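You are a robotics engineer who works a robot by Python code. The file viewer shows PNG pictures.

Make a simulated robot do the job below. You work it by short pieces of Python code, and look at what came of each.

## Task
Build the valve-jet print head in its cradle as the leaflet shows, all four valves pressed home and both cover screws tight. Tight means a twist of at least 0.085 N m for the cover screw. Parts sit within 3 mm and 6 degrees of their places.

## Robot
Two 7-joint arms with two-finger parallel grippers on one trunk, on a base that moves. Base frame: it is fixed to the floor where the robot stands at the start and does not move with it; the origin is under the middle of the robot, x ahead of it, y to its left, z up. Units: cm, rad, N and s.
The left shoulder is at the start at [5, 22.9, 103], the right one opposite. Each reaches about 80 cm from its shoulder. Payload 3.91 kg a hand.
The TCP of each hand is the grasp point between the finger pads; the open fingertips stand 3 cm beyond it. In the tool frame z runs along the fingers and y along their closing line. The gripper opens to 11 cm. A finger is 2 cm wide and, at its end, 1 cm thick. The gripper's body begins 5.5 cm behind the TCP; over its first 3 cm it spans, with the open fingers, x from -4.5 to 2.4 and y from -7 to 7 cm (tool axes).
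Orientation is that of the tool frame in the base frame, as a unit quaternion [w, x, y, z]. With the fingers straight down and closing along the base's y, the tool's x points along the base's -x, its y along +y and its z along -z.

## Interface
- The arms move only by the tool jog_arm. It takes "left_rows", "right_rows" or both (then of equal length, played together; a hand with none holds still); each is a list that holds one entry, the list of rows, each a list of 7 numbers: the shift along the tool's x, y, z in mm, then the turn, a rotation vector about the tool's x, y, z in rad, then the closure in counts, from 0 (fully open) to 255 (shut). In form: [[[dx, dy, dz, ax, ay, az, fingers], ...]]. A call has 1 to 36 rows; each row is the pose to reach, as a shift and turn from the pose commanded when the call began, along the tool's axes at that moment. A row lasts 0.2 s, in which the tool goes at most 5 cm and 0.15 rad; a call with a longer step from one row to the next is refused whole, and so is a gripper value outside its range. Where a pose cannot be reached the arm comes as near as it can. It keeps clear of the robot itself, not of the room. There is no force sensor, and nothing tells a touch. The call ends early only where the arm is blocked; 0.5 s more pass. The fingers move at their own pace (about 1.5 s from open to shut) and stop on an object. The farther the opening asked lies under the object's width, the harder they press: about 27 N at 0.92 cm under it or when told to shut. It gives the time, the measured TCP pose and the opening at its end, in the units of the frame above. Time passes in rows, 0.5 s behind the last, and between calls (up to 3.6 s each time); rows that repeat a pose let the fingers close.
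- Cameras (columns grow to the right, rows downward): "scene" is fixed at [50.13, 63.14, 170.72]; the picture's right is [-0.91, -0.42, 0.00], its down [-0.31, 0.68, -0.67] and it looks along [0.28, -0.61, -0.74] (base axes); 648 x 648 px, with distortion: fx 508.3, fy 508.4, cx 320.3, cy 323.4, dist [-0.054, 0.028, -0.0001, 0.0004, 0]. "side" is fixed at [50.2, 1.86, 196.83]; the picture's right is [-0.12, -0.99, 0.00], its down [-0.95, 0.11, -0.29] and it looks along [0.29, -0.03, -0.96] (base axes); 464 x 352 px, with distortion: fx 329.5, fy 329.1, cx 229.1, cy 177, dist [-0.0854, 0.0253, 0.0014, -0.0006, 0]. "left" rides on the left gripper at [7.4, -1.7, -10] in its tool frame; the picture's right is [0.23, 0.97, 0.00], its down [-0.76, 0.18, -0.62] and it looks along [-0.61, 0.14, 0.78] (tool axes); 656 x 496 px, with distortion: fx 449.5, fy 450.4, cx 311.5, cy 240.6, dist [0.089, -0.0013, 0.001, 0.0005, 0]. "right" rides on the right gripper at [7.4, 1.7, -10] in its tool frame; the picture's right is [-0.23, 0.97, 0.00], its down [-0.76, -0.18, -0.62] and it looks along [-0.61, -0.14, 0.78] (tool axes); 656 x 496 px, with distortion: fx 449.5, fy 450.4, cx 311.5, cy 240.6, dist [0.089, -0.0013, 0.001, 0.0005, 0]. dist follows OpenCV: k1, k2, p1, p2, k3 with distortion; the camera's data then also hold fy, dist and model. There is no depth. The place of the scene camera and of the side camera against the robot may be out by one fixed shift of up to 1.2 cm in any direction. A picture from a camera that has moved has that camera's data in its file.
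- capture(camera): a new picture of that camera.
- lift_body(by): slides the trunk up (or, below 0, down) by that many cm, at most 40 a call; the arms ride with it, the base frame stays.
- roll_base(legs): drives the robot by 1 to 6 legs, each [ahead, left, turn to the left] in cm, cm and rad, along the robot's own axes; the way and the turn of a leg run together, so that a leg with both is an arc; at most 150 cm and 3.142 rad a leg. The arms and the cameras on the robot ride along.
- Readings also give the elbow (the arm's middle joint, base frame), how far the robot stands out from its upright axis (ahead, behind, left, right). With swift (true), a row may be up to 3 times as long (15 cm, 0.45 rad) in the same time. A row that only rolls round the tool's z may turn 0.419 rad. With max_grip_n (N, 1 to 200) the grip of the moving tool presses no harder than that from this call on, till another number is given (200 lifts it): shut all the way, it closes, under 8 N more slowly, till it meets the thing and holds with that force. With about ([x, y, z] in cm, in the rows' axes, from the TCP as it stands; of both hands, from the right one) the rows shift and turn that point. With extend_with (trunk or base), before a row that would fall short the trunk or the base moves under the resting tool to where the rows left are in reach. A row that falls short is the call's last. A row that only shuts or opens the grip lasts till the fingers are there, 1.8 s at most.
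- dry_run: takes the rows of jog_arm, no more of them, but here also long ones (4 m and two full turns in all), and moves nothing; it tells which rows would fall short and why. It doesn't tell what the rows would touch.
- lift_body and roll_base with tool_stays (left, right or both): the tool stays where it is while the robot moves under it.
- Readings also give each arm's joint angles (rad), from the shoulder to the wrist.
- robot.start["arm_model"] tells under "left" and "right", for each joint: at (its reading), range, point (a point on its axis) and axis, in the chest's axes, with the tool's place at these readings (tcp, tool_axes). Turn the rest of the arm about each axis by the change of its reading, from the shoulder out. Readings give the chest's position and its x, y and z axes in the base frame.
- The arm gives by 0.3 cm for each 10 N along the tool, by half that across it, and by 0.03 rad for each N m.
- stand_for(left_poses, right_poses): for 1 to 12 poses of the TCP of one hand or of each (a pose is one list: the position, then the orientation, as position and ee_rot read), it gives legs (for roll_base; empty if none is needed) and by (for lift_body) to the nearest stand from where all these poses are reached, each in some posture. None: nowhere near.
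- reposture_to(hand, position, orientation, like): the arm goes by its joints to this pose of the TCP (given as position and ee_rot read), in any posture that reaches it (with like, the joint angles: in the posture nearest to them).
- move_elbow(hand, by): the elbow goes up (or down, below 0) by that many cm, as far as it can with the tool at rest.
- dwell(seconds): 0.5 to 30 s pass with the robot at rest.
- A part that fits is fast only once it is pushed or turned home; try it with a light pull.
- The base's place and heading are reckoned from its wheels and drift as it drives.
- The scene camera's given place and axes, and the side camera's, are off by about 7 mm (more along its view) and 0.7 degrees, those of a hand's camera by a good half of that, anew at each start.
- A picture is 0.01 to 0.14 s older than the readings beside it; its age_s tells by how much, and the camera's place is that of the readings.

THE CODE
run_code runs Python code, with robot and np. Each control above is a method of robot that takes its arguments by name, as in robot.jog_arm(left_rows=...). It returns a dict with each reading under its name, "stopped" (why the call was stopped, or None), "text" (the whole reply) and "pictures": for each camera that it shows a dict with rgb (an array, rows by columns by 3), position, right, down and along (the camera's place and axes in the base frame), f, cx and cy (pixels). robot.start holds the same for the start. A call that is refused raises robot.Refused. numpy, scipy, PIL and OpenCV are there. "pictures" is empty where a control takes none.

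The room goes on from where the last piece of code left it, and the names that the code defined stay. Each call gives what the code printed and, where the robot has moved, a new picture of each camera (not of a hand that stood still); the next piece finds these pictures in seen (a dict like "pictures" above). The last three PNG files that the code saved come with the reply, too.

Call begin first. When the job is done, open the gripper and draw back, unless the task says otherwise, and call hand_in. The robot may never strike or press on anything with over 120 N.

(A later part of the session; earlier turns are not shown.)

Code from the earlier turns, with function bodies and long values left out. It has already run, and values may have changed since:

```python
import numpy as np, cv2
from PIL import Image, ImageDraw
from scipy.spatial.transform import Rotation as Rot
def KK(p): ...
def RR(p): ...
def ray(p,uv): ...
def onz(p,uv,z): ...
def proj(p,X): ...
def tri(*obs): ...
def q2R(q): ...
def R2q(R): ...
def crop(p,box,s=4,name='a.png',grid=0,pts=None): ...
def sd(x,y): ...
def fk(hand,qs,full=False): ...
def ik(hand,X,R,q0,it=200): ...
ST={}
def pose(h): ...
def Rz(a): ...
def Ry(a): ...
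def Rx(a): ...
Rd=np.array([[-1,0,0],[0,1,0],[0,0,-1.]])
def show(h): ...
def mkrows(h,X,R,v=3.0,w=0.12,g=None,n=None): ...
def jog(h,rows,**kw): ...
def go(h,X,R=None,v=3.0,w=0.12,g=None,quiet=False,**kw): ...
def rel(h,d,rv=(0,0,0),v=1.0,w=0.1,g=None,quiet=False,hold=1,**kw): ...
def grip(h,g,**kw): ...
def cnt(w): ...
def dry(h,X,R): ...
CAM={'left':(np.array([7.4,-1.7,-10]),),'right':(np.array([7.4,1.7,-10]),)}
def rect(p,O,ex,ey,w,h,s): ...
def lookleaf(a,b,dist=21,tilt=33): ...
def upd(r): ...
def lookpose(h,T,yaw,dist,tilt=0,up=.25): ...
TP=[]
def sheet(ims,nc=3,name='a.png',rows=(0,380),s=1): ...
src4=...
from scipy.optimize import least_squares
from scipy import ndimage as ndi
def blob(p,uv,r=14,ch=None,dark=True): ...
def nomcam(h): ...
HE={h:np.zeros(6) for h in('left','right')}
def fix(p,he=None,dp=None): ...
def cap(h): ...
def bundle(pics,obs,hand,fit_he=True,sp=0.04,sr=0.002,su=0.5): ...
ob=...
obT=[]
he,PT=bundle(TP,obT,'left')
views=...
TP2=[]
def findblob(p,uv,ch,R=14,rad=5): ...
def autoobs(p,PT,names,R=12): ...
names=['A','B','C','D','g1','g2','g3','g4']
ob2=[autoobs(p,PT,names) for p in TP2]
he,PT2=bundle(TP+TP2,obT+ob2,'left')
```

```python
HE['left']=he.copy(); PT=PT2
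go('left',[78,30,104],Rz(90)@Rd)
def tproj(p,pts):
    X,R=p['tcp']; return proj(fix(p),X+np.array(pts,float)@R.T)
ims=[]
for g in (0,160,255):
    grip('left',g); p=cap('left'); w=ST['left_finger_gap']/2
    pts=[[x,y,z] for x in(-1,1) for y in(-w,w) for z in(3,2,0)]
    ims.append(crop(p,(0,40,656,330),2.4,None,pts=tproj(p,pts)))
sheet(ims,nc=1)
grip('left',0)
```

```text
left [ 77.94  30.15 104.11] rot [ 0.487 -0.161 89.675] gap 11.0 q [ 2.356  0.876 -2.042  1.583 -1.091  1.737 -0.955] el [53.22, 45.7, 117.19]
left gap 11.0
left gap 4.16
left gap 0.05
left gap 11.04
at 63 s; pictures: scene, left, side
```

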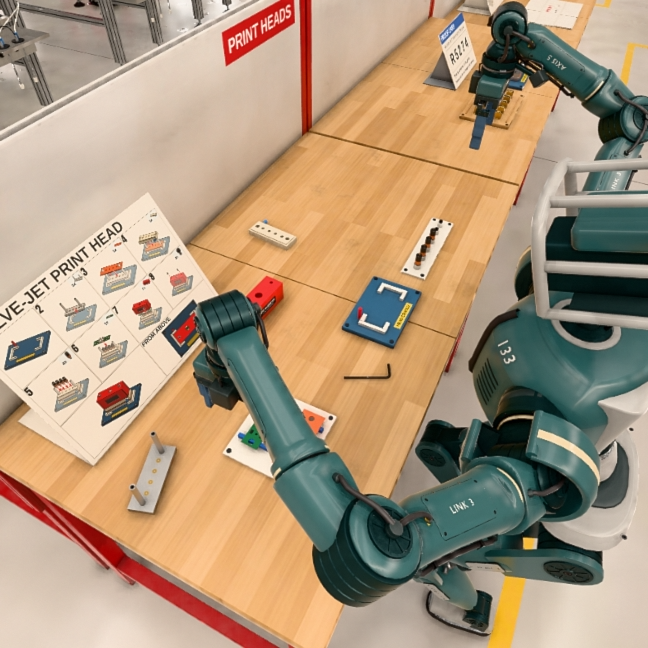

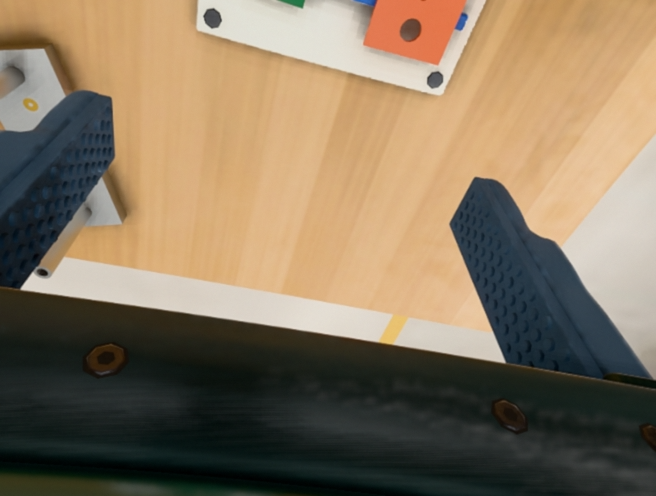

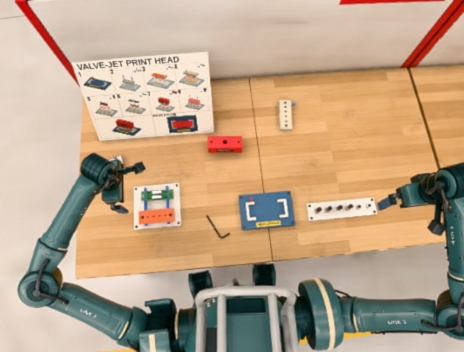

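View /workdir/runs/start0/a.png

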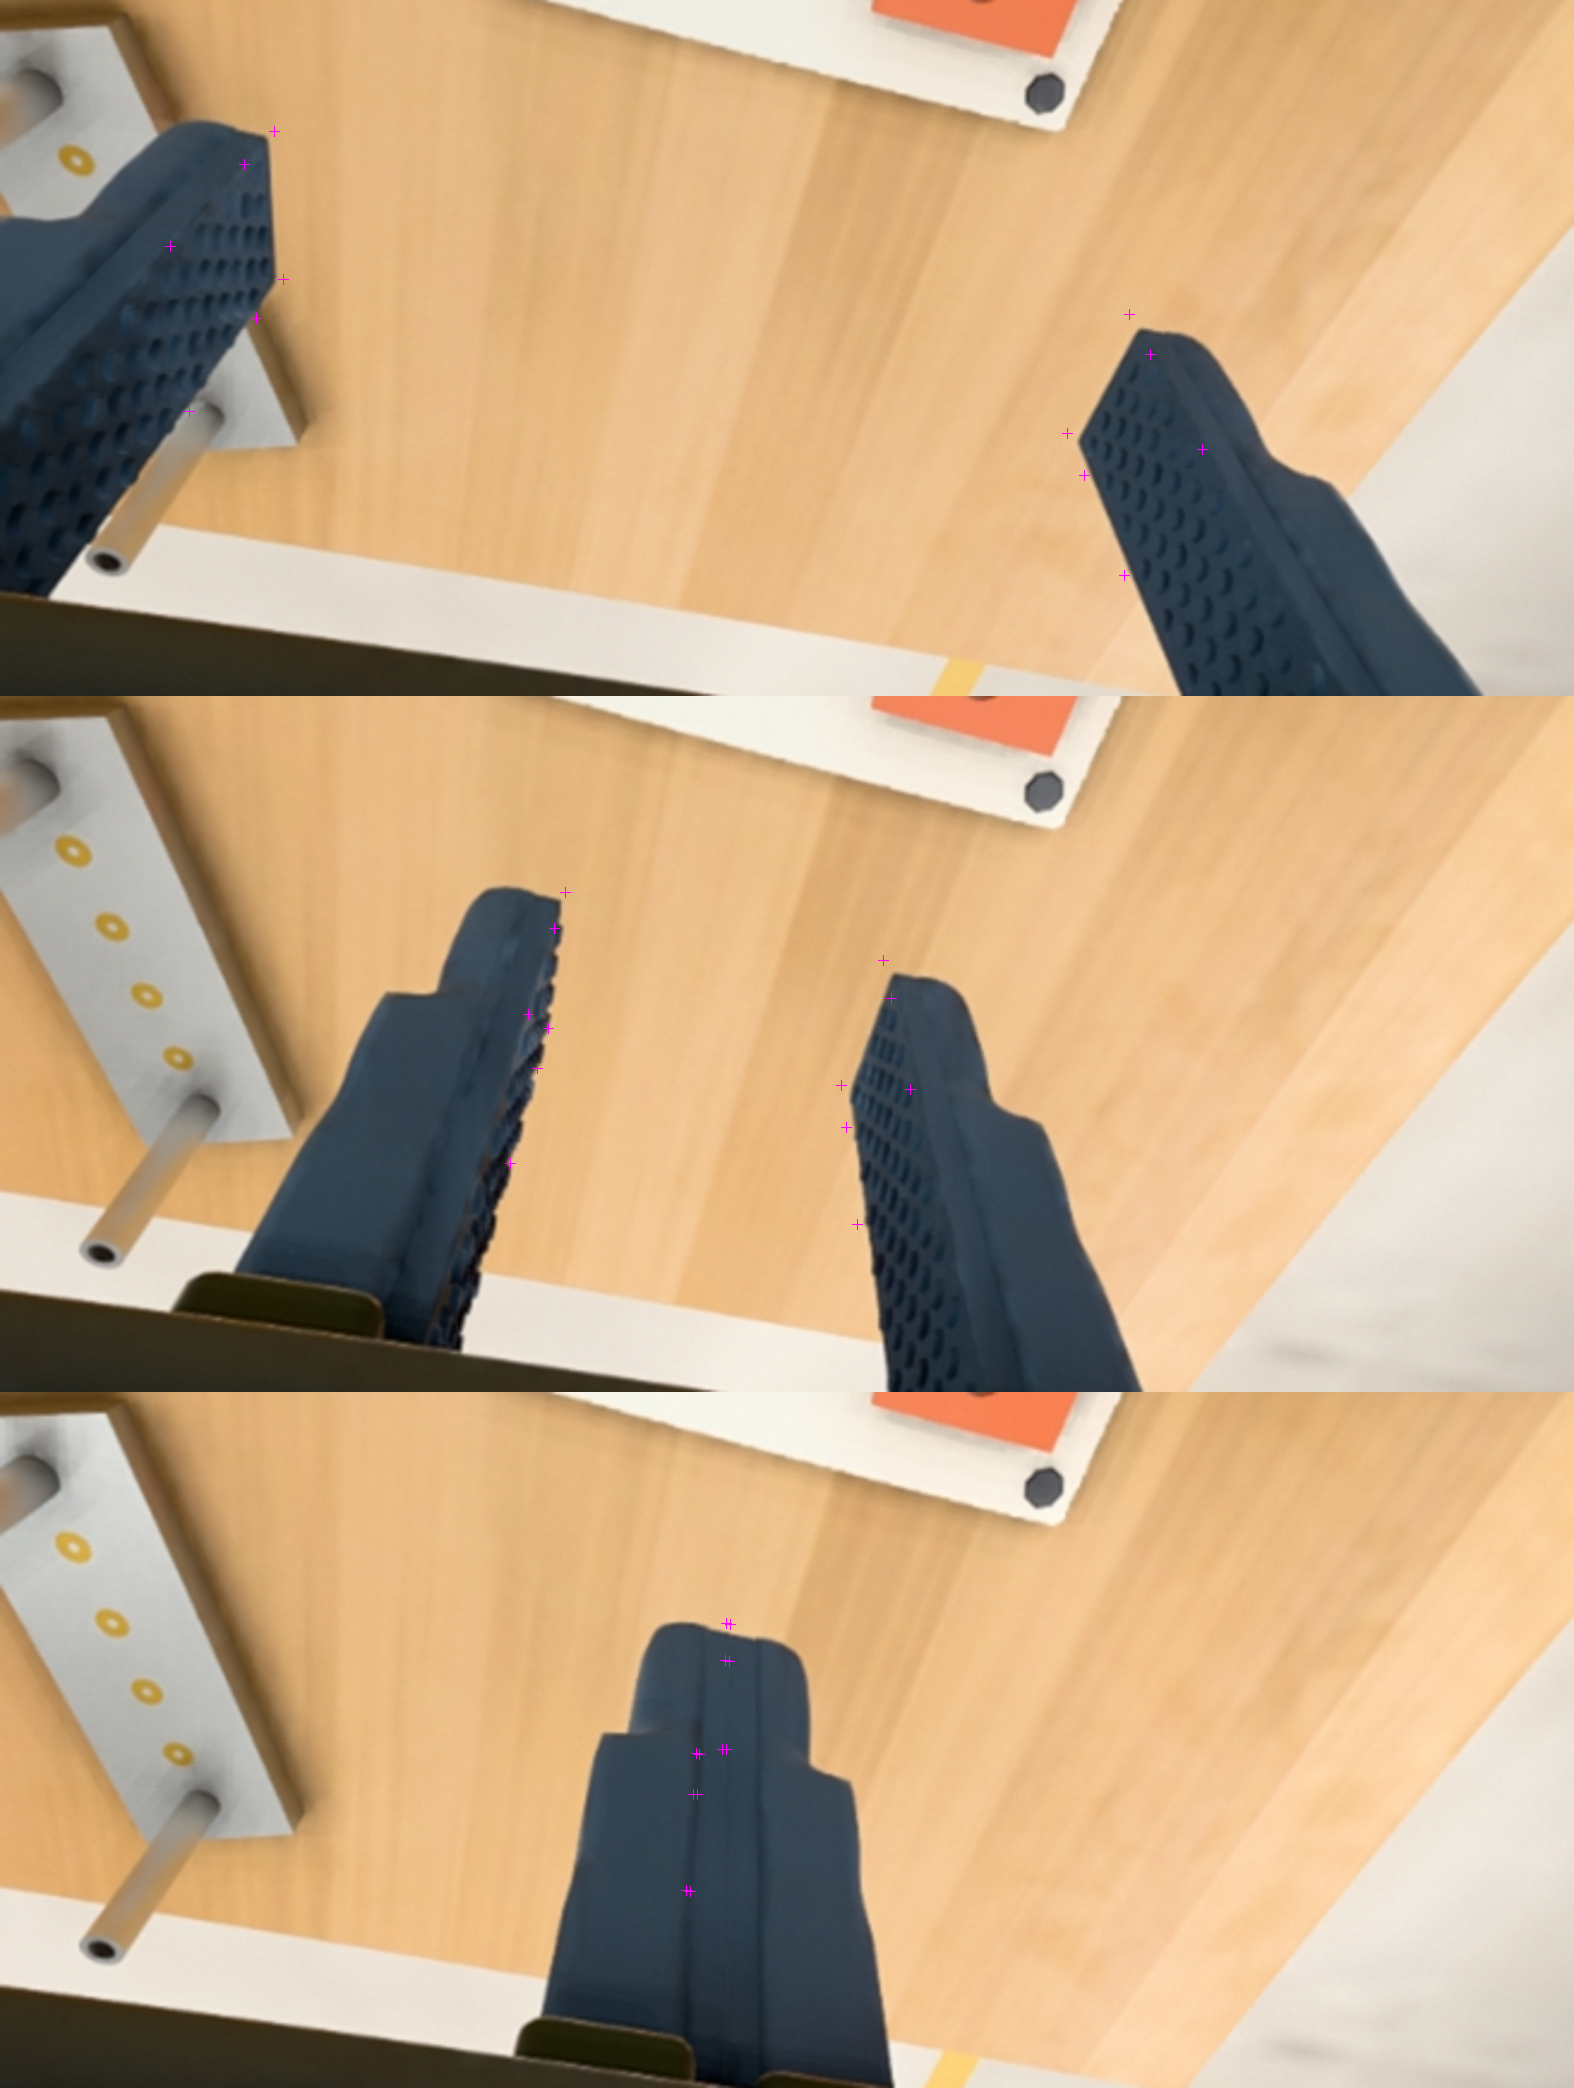

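```python
def onplane_tool(p,uv,axis,val):
    X,R=p['tcp']; o,d=ray(fix(p),uv); o=R.T@(o-X); d=R.T@d; return o+d*(val-o[axis])/d[axis]
p=cap('left')
for uv,y in [((267,138),-5.5),((275,281),-5.5),((1141,329),5.5),((1080,441),5.5)]:
    print(onplane_tool(p,(uv[0]/2.4-.5,uv[1]/2.4+39.5),1,y))
def look(h,T,yaw,dist,tilt=0,up=.25):
    X,Rt=lookpose(h,T,yaw,dist,tilt,up); go(h,X,Rt,w=.14,quiet=True)
    if ST['short']: show(h)
    return cap(h)
PP=[look('left',[91.5,40,88],y,25,t) for y,t in [(107,0),(70,5),(30,10)]]
go('left',[80,20,106],Rz(45)@Rd,quiet=True)
KP=[look('left',[66,5,86],y,21) for y in (20,90,160)]
sheet(PP+KP)
```

```text
[ 1.019 -5.5    2.734]
[-0.858 -5.5    2.706]
[1.062 5.5   2.53 ]
[-0.814  5.5    2.56 ]
at 77 s; pictures: scene, left, side, a.png
```

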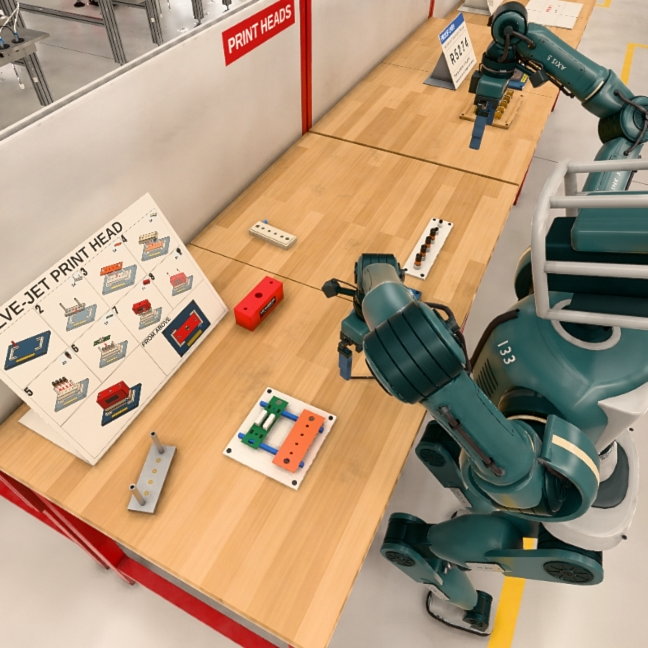

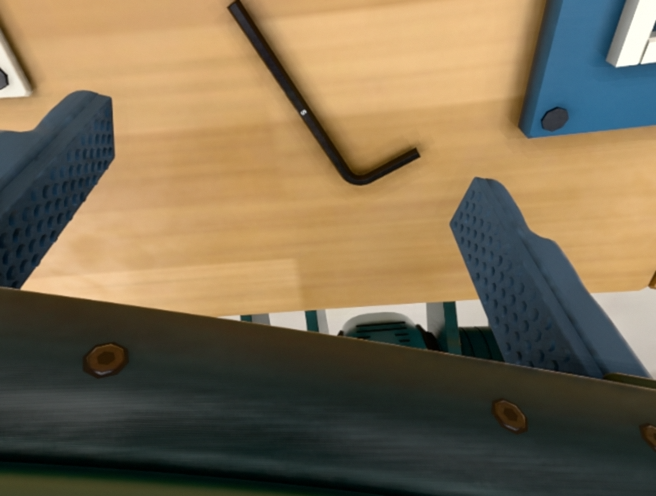

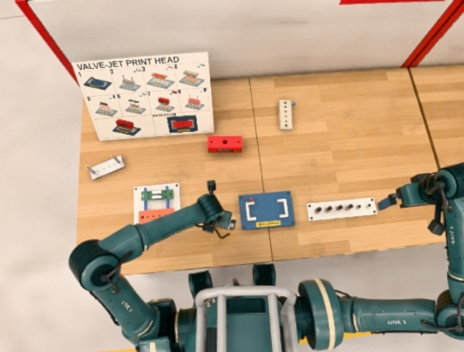

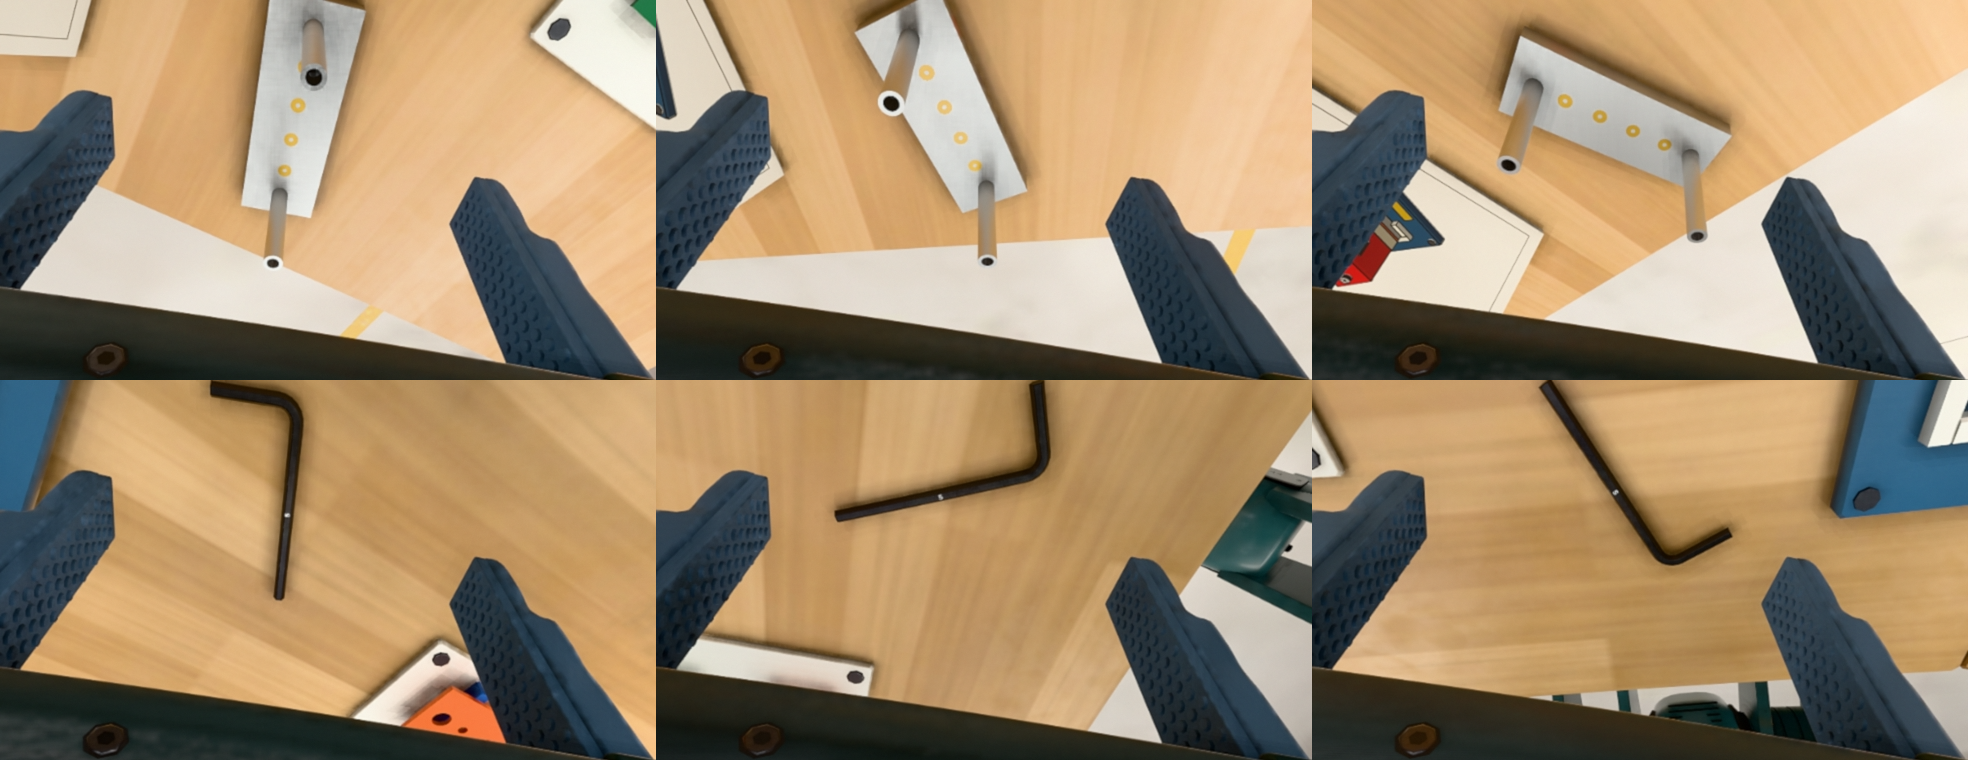

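```python
o=[dict(t0=(313,76),t1=(273,263),n2=(298,105),n3=(291,139),n4=(284,170),c_nr=(365,10),c_fr=(311,217),c_fl=(242,206)),
dict(t0=(235,103),t1=(331,261),n1=(270,72),n2=(288,106),n3=(304,137),n4=(319,165),c_nl=(200,32),c_fr=(371,190),c_fl=(306,212)),
dict(t0=(197,164),t1=(385,236),n1=(253,101),n2=(288,116),n3=(321,130),n4=(352,144),c_nr=(209,36),c_nl=(187,109),c_fr=(419,135))]
for p,d in zip(PP,o):
    for n in('t0','t1'): d[n]=blob(p,d[n],r=9)
_,PL=bundle(PP,o,'left',fit_he=False)
for n,v in PL.items(): print(n,v)
o=[dict(m=(287,135),le=(279,217),se=(212,9)),dict(m=(284,116),le=(181,136)),dict(m=(304,112),le=(235,5),se=(418,153))]
_,KY=bundle(KP,o,'left',fit_he=False)
for n,v in KY.items(): print(n,v)
CP=[look('left',[70,-12,86.5],y,d,0,.2) for y,d in [(160,25),(90,25),(45,25),(5,25)]]
sheet(CP,nc=2,s=1.4)
```

```text
rms px 0.2347962579273969 he [0. 0. 0.] [0. 0. 0.] sd [0.4 0.4 0.4]
dp [[ 0.016  0.053 -0.021  0.014 -0.057 -0.017]
 [-0.024  0.001  0.     0.033  0.086  0.005]
 [ 0.005 -0.057  0.02  -0.044 -0.034 -0.011]]
c_fl [92.098 46.739 87.408]
c_fr [87.903 45.504 87.24 ]
c_nl [95.647 35.408 87.192]
c_nr [91.531 34.106 87.157]
n1 [92.736 37.63  87.166]
n2 [92.111 39.53  87.171]
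n3 [91.511 41.454 87.136]
n4 [90.922 43.384 87.144]
t0 [93.225 35.989 93.542]
t1 [90.409 44.992 93.533]
rms px 0.2022826635484582 he [0. 0. 0.] [0. 0. 0.] sd [0.4 0.4 0.4]
dp [[-0.017 -0.064 -0.015 -0.047  0.022 -0.036]
 [ 0.129  0.009 -0.002  0.006 -0.04  -0.012]
 [-0.027  0.033  0.017  0.036  0.023  0.034]]
le [70.96   6.705 86.512]
m [66.778  4.713 86.697]
se [64.137 -0.13  86.497]
at 85 s; pictures: scene, left, side, a.png
```

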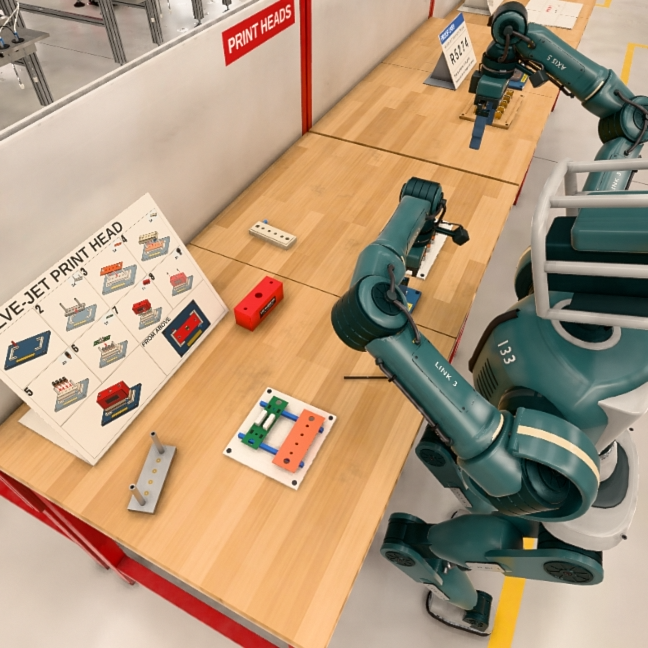

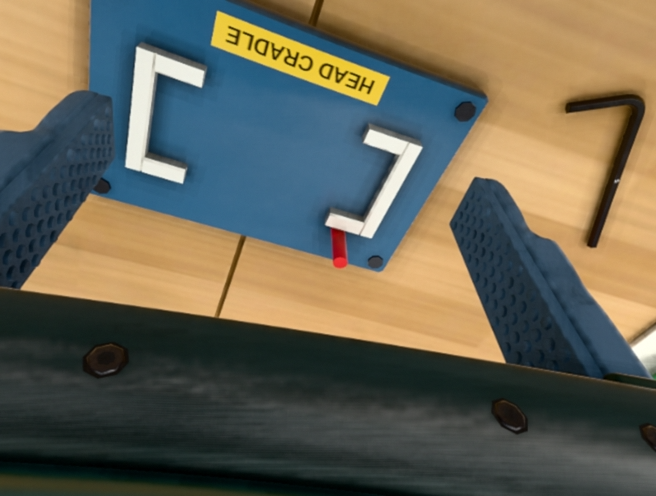

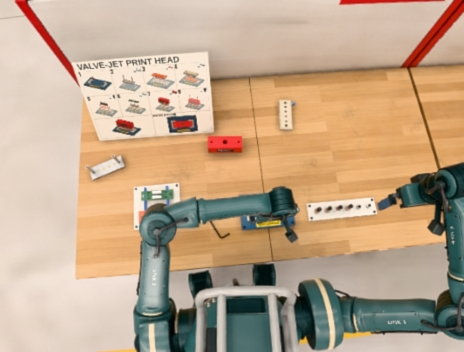

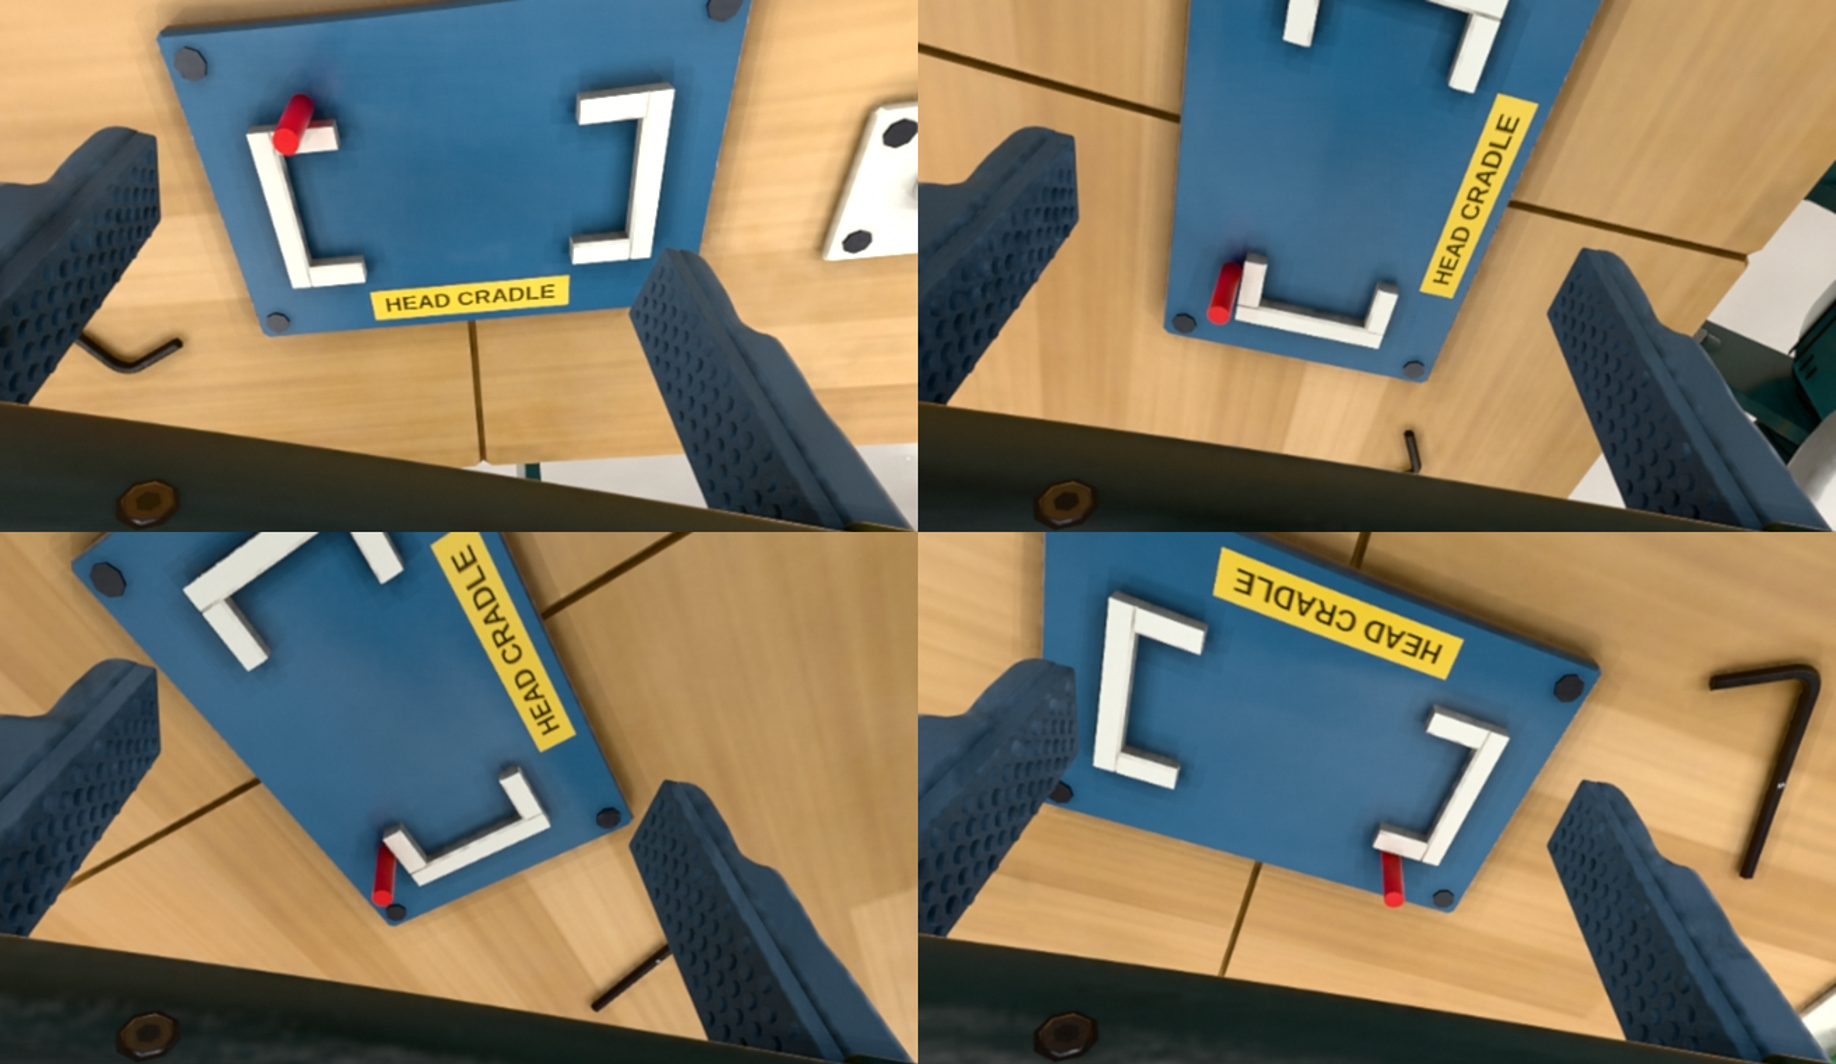

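```python
def sh(d,ox,oy,s=1.4): return {n:np.array([(u-ox+.5)/s-.5,(v-oy+.5)/s-.5]) for n,(u,v) in d.items()}
oc=[sh(dict(FL=(190,63),NL=(278,322),lFL=(371,293),lFR=(569,276),lNR=(568,303),lNL=(377,320),bFR=(674,89),bNR=(651,257),bNL=(293,288),bFL=(247,133),pin=(286,140)),0,0),
sh(dict(FL=(1184,323),NL=(1413,368),lFL=(1420,290),lNL=(1451,298),lNR=(1538,103),lFR=(1498,95),bFL=(1236,317),bNL=(1379,348),pin=(1218,313)),918,0),
sh(dict(FR=(108,579),FL=(396,912),NL=(608,818),lFL=(541,751),lNL=(575,735),lFR=(431,544),bFR=(183,592),bFL=(420,885),bNL=(550,826),pin=(382,897)),0,532),
sh(dict(NL=(1568,688),FL=(1443,898),lNR=(1222,548),lFR=(1213,595),lNL=(1463,640),lFL=(1446,679),bNR=(1110,598),bFR=(1094,765),bFL=(1438,865),bNL=(1508,736),pin=(1394,899)),918,532)]
_,CR=bundle(CP,oc,'left',fit_he=False)
for n,v in CR.items(): print(n,v)
def top(p,C,ang,w,h,s,grid=1):
    e1=np.array([np.sin(np.radians(ang)),-np.cos(np.radians(ang)),0]); e2=np.array([np.cos(np.radians(ang)),np.sin(np.radians(ang)),0])
    im=Image.fromarray(rect(fix(p) if 'hand' in p else p,np.array(C,float),e1,e2,w,h,s)); d=ImageDraw.Draw(im)
    if grid:
        for a in np.arange(-int(w/2/grid),int(w/2/grid)+1)*grid:
            for b in np.arange(-int(h/2/grid),int(h/2/grid)+1)*grid:
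                X=(a+w/2)*s-.5;Y=(h/2-b)*s-.5; c=(255,0,255) if (a==0 or b==0) else (0,255,255)
                d.line([X-2,Y,X+2,Y],fill=c); d.line([X,Y-2,X,Y+2],fill=c)
    return im
Cc=np.mean([CR[n] for n in('bFR','bFL','bNR','bNL')],0); v=CR['bFL']+CR['bNL']-CR['bFR']-CR['bNR']; ac=np.degrees(np.arctan2(v[1],v[0]))-90
print(Cc,ac)
sheet([top(p,Cc,ac,16,9,55) for p in CP],nc=2)
```

```text
rms px 0.3405918337044101 he [0. 0. 0.] [0. 0. 0.] sd [0.4 0.4 0.4]
dp [[ 0.022  0.045  0.004  0.039 -0.023 -0.007]
 [-0.047  0.046  0.061  0.142  0.045  0.067]
 [ 0.014 -0.027 -0.07  -0.059 -0.013 -0.098]
 [-0.002 -0.115 -0.003 -0.091  0.014 -0.013]]
FL [75.607 -5.483 87.362]
NL [65.434 -5.222 87.37 ]
bFL [73.503 -6.699 87.955]
bFR [ 73.143 -20.316  88.092]
bNL [67.42  -6.557 88.015]
bNR [ 67.083 -20.182  88.068]
lFL [66.377 -9.347 87.359]
lFR [ 66.184 -17.325  87.413]
lNL [65.026 -9.319 87.409]
lNR [ 64.819 -17.305  87.351]
pin [73.983 -8.564 90.261]
[ 70.287 -13.438  88.032] -1.465365451508461
at 85 s; pictures: a.png
```

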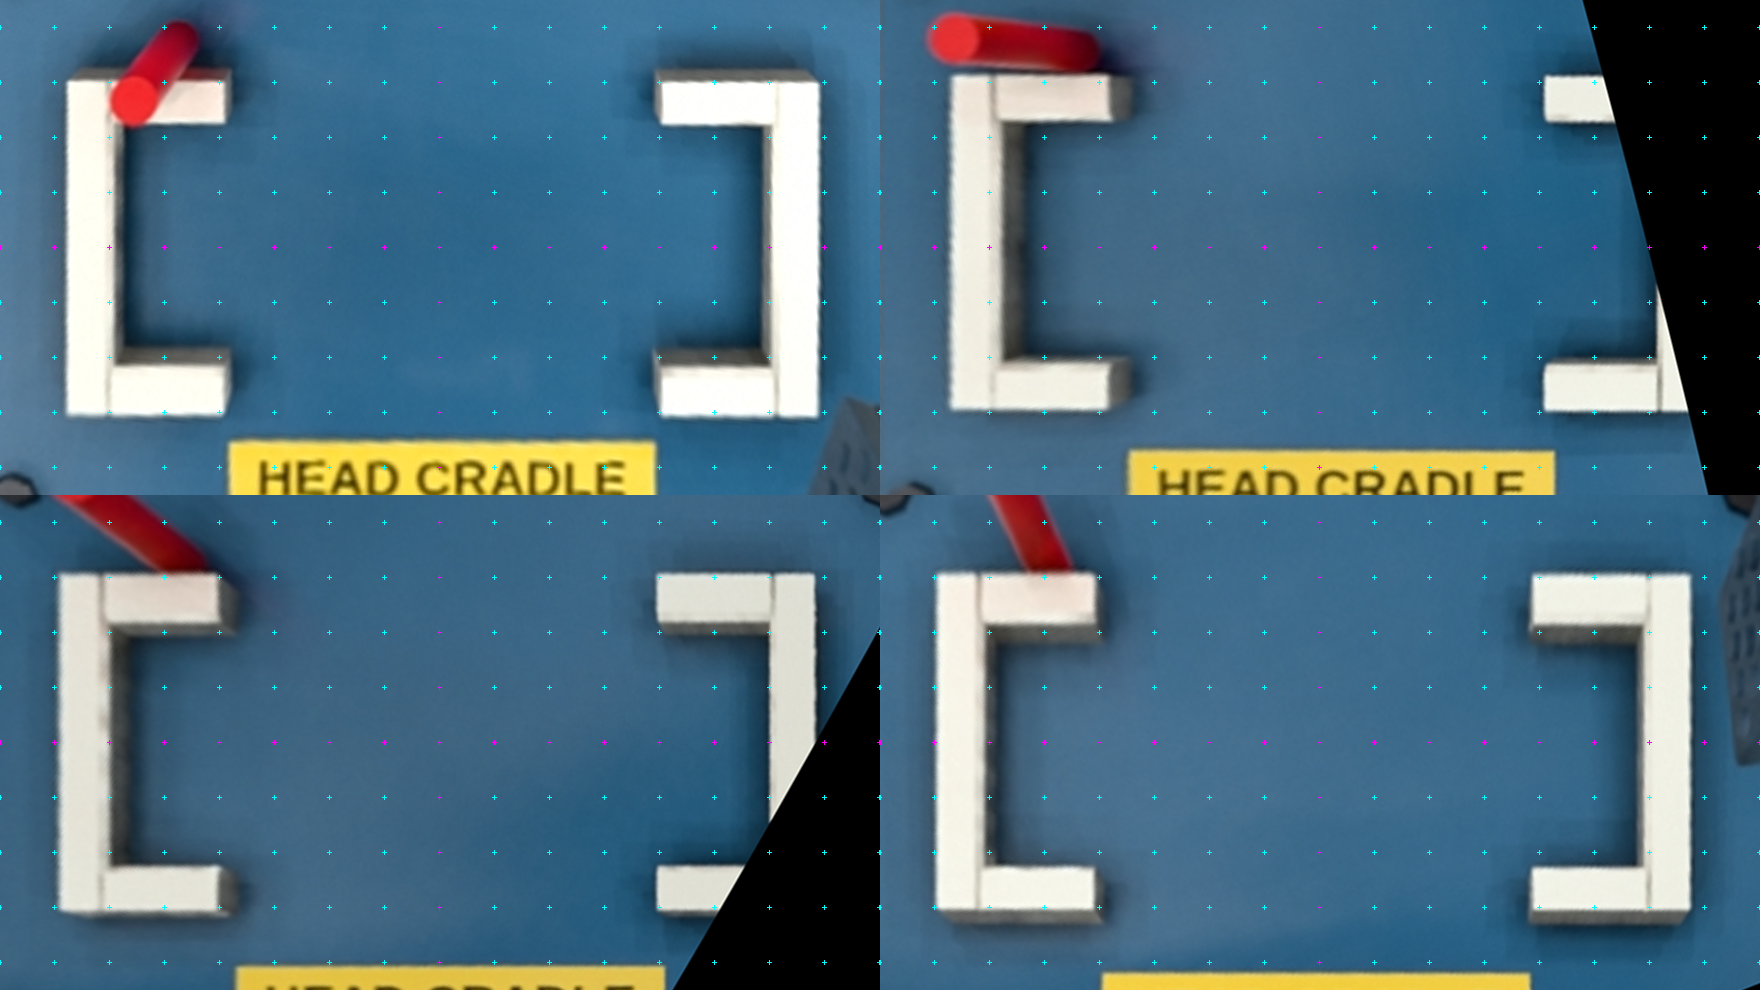

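```python
go('left',[72,10,106],Rz(45)@Rd,quiet=True)
go('left',[80,28,106],Rz(100)@Rd)
go('right',[68,-35,108],Rz(-40)@Rd)
RP=[]
for y,d,t in [(-10,26,0),(-50,24,0),(-90,27,0),(-90,22,-22),(-90,34,0),(-130,24,20),(-170,26,0),(-170,22,-20),(-90,25,25),(-20,24,28)]:
    RP.append(look('right',[70,-13.4,87.5],y,d,t,.2)); show('right')
sheet(RP,nc=4,s=.75)
```

```text
left [ 79.95  28.19 106.16] rot [ -0.544   0.292 100.065] gap 11.04 q [ 2.3    0.791 -1.948  1.468 -1.098  1.777 -0.77 ] el [55.08, 43.95, 117.92]
right [ 68.11 -35.36 108.24] rot [  0.283   0.226 -40.24 ] gap 11.0 q [ 0.017  2.344  0.257  1.82  -0.754  1.59  -2.079] el [39.46, -44.86, 125.02]
right [ 65.64 -11.73 100.4 ] rot [-0.114 -0.01  -9.756] gap 11.0 q [-0.651  2.524  1.134  2.084 -0.857  1.395 -1.735] el [54.44, -39.23, 123.32]
right [ 68.59 -10.23  98.86] rot [ -0.256   0.007 -50.055] gap 11.0 q [-0.812  2.562  1.213  1.997 -0.958  1.424 -1.007] el [57.86, -38.14, 121.13]
TEXT: ['right hand out of reach, approached as far as the arm can: row 4 (row 4: joint 1, 2 at its end (1 is at the shoulder); short by 0.8 cm and 0.122 rad)']
right [ 70.02  -9.42 100.36] rot [  0.182   0.14  -75.137] gap 11.0 q [-1.162  2.56   1.641  1.911 -1.148  1.723 -0.45 ] el [62.6, -38.1, 114.01]
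right [ 70.02  -9.42 100.36] rot [  0.182   0.14  -75.137] gap 11.0 q [-1.162  2.56   1.641  1.911 -1.148  1.723 -0.45 ] el [62.6, -38.1, 114.01]
right [ 70.6  -14.66  97.31] rot [  0.     22.175 -90.   ] gap 11.0 q [-1.07   2.171  1.393  2.058 -1.028  1.311 -0.506] el [55.15, -47.38, 111.73]
TEXT: ['right hand out of reach, approached as far as the arm can: row 4 (row 4: joint 2 at its end (1 is at the shoulder); short by 1.5 cm and 0.052 rad)']
right [ 71.48  -8.49 104.44] rot [  0.163   6.485 -89.991] gap 11.0 q [-1.035  2.564  1.581  1.792 -1.028  1.651 -0.293] el [61.2, -38.17, 116.62]
right [ 71.48  -8.49 104.44] rot [  0.163   6.485 -89.991] gap 11.0 q [-1.035  2.564  1.581  1.792 -1.028  1.651 -0.293] el [61.2, -38.17, 116.62]
TEXT: ['right hand out of reach, approached as far as the arm can: row 1 (row 1: joint 2 at its end (1 is at the shoulder); short by 1.3 cm and 0.122 rad)']
right [ 71.51  -8.49 104.33] rot [  0.134   6.648 -90.479] gap 11.0 q [-1.061  2.559  1.606  1.798 -1.045  1.662 -0.276] el [61.6, -38.18, 116.13]
right [ 71.51  -8.49 104.33] rot [  0.134   6.648 -90.479] gap 11.0 q [-1.061  2.559  1.606  1.798 -1.045  1.662 -0.276] el [61.6, -38.18, 116.13]
right [ 74.56 -13.52 100.64] rot [  -0.153   -0.447 -170.358] gap 11.0 q [-0.843  2.538  1.182  1.785 -0.981  1.522  0.883] el [58.61, -38.86, 119.91]
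right [ 68.99 -14.06  97.17] rot [   0.358   20.332 -169.558] gap 11.0 q [-0.716  2.351  1.138  2.302 -1.337  1.244  1.237] el [54.03, -43.32, 119.64]
TEXT: ['right hand out of reach, approached as far as the arm can: row 6 (row 6: joint 1, 2 at its end (1 is at the shoulder); short by 0.8 cm and 0.105 rad)']
right [ 69.86 -10.22  97.11] rot [   8.02     0.762 -134.786] gap 11.0 q [-1.161  2.559  1.566  2.028 -1.285  1.689  0.665] el [62.62, -38.32, 113.84]
right [ 69.86 -10.22  97.11] rot [   8.02     0.762 -134.786] gap 11.0 q [-1.161  2.559  1.566  2.028 -1.285  1.689  0.665] el [62.62, -38.32, 113.84]
TEXT: ['right hand out of reach, approached as far as the arm can: row 1 (row 1: joint 1, 2 at its end (1 is at the shoulder); short by 0.3 cm and 0.07 rad)']
right [ 69.66 -10.23  97.18] rot [   8.719    0.083 -131.334] gap 11.0 q [-1.154  2.559  1.562  2.04  -1.285  1.696  0.611] el [62.74, -38.16, 113.96]
right [ 69.66 -10.23  97.18] rot [   8.719    0.083 -131.334] gap 11.0 q [-1.154  2.559  1.562  2.04  -1.285  1.696  0.611] el [62.74, -38.16, 113.96]
at 105 s; pictures: scene, right, left, side, a.png
```

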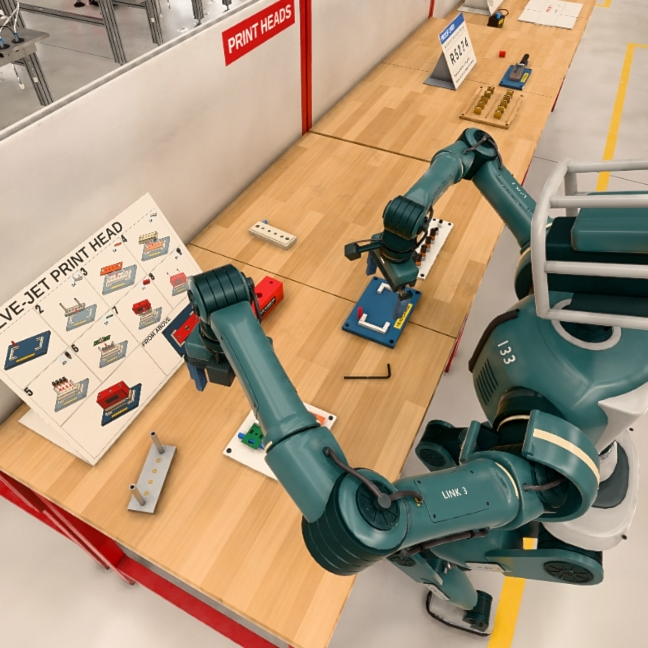

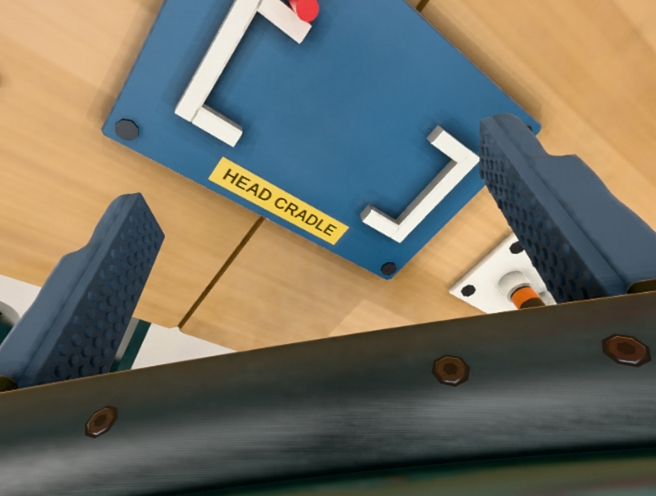

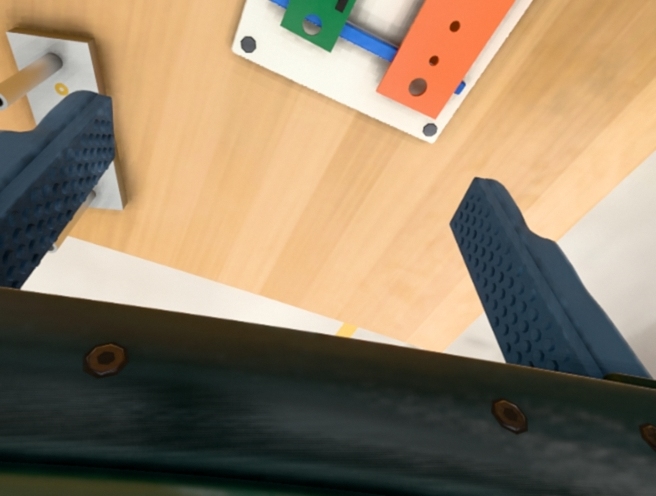

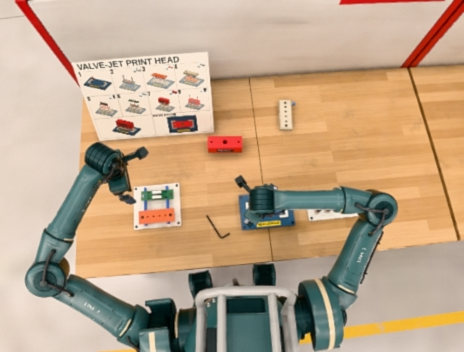

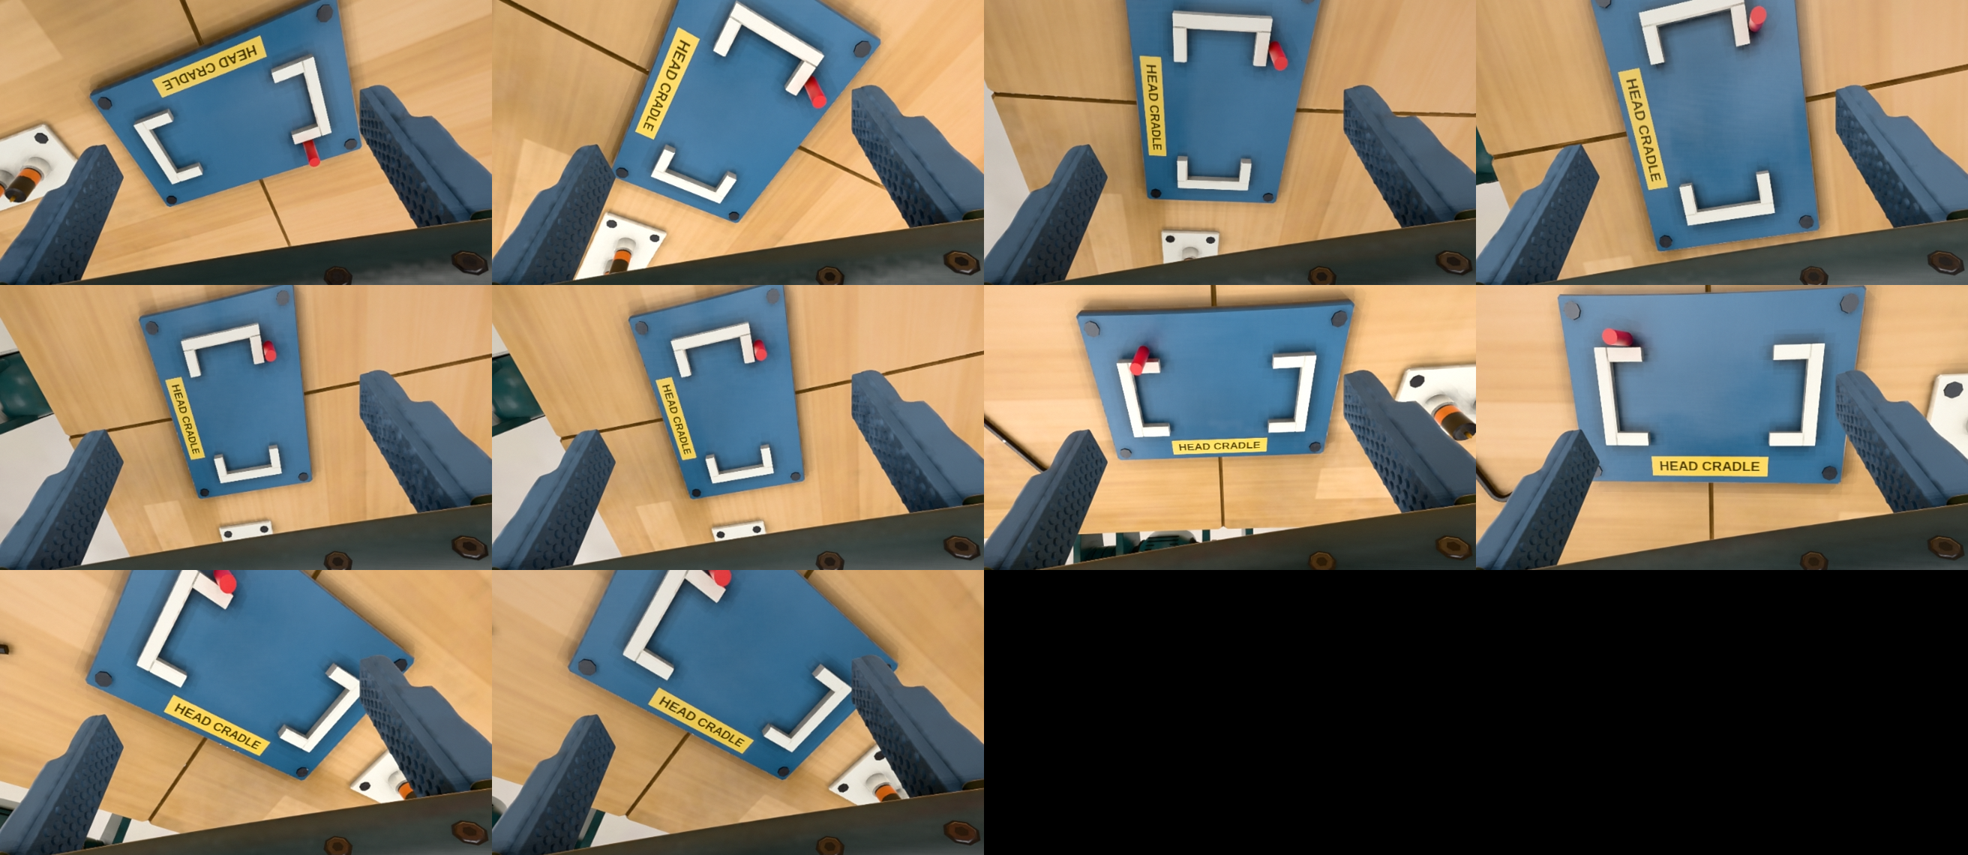

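```python
go('right',[68,-28,103],Rz(-110)@Rd)
go('right',[72,-42,116],Rz(-90)@Rd)
def chest(): return np.array(ST['chest position']),np.array(ST['chest axes']).T
print(chest())
qr=np.array(ST['right_joint angles']); print(fk('right',qr))
for q3 in (qr[2]-np.pi,qr[2]+np.pi):
    q2=qr.copy(); q2[0]+=np.pi; q2[1]=np.pi-q2[1]; q2[2]=q3; print(q2,fk('right',q2))
ql=np.array(ST['left_joint angles']); print(fk('left',ql)[0], fk('right',ql)[0])
```

```text
right [ 67.78 -28.17 102.89] rot [   0.131    0.188 -110.11 ] gap 11.0 q [-0.71   2.025  1.216  2.019 -1.058  1.798 -0.318] el [48.66, -49.9, 114.34]
right [ 72.28 -41.92 116.02] rot [ -0.081  -0.081 -90.162] gap 11.0 q [-0.264  2.274  0.632  1.318 -0.941  1.955 -1.368] el [45.04, -45.8, 122.81]
(array([ 32.71,  -0.  , 103.04]), array([[ 1.   , -0.007,  0.   ],
       [ 0.007,  1.   ,  0.   ],
       [ 0.   ,  0.   ,  1.   ]]))
(array([ 39.189, -42.131,  13.106]), array([[ 0.009,  1.   , -0.001],
       [ 1.   , -0.009, -0.003],
       [-0.003, -0.001, -1.   ]]))
[ 2.878  0.868 -2.51   1.318 -0.941  1.955 -1.368] (array([ 39.192, -42.137,  13.098]), array([[ 0.009,  1.   , -0.001],
       [ 1.   , -0.009, -0.003],
       [-0.003, -0.001, -1.   ]]))
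[ 2.878  0.868  3.774  1.318 -0.941  1.955 -1.368] (array([ 39.192, -42.137,  13.098]), array([[ 0.009,  1.   , -0.001],
       [ 1.   , -0.009, -0.003],
       [-0.003, -0.001, -1.   ]]))
[47.418 27.841  3.112] [ 47.416 -27.853   3.11 ]
at 109 s; pictures: scene, right, side
```

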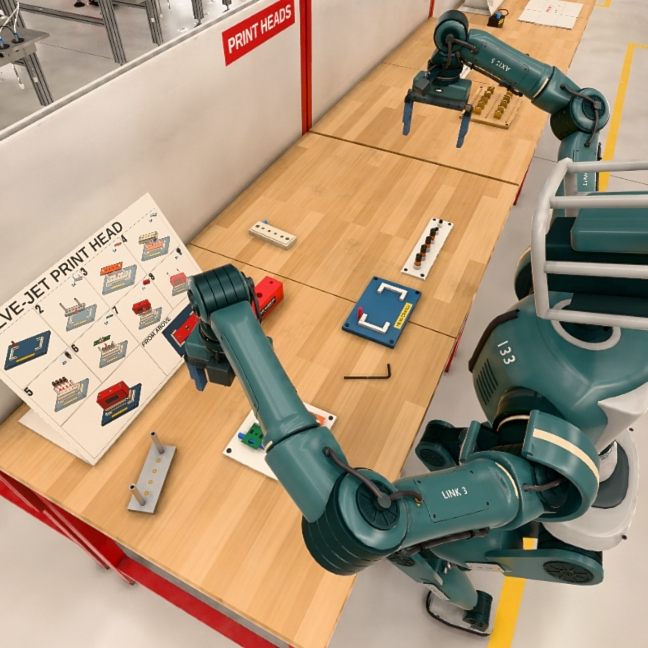

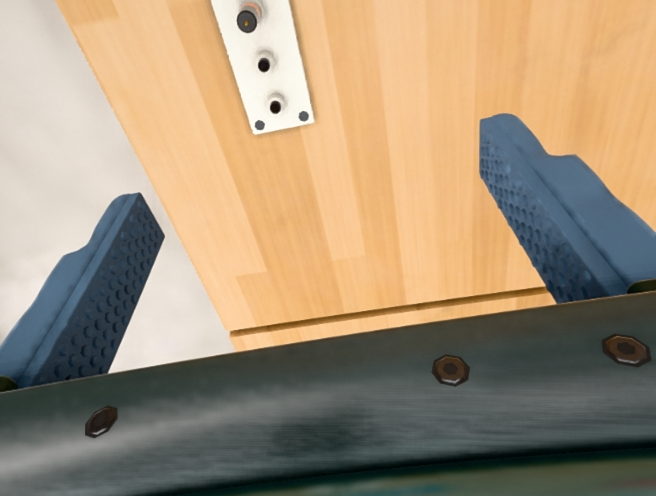

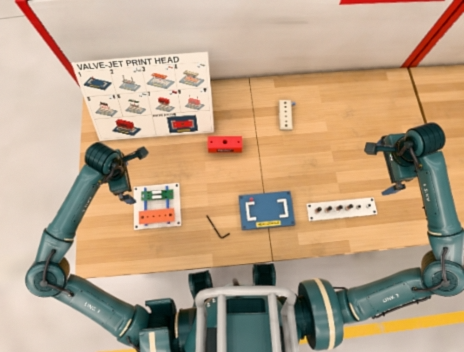

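```python
c0,Rc=chest()
Xg=np.array([76,-36,114]);Rg=Rz(-90)@Rd
qg,ok=ik('right',Rc.T@(Xg-c0),Rc.T@Rg,[2.4,0.8,-2.0,1.4,-1.0,1.8,-1.0]); print(qg,ok)
for t in np.linspace(0,1,9):
    X,R,pts,_=fk('right',qr+(qg-qr)*t,True); print(round(t,2),X+c0,pts[3]+c0,pts[5]+c0)
```

```text
[ 2.546  0.88  -2.068  1.343 -1.059  1.987 -1.146] True
0.0 [ 71.899 -42.131 116.146] [ 44.734 -45.785 122.839] [ 71.918 -42.079 135.146]
0.12 [ 65.953 -50.829 114.729] [ 38.208 -49.373 119.288] [ 64.414 -53.26  133.51 ]
0.25 [ 62.592 -55.394 109.637] [ 34.978 -52.002 113.56 ] [ 59.976 -61.114 127.566]
0.38 [ 63.267 -55.595 103.85 ] [ 35.58  -53.532 107.756] [ 60.558 -64.463 120.434]
0.5 [ 67.035 -52.217 100.239] [ 39.353 -53.909 103.933] [ 65.438 -63.108 115.726]
0.62 [ 71.634 -46.822 100.058] [ 44.661 -53.175 103.471] [ 71.808 -57.864 115.519]
0.75 [ 75.094 -41.318 102.885] [ 49.417 -51.445 106.671] [ 76.57  -50.343 119.54 ]
0.88 [ 76.55  -37.44  107.716] [ 51.712 -48.888 112.717] [ 77.945 -42.533 125.968]
1.0 [ 75.757 -36.294 114.   ] [ 50.34  -45.684 119.965] [ 75.756 -36.292 133.   ]
at 109 s; pictures: none, as the robot has not moved
```

```python
try:
    r=upd(robot.reposture_to(hand='right',position=Xg.tolist(),orientation=R2q(Rg),like=qg.tolist())); show('right'); print(ST['chest position'])
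except robot.Refused as e: print(e)
```

```text
it found no way there; nothing moved
at 109 s; pictures: scene, side
```

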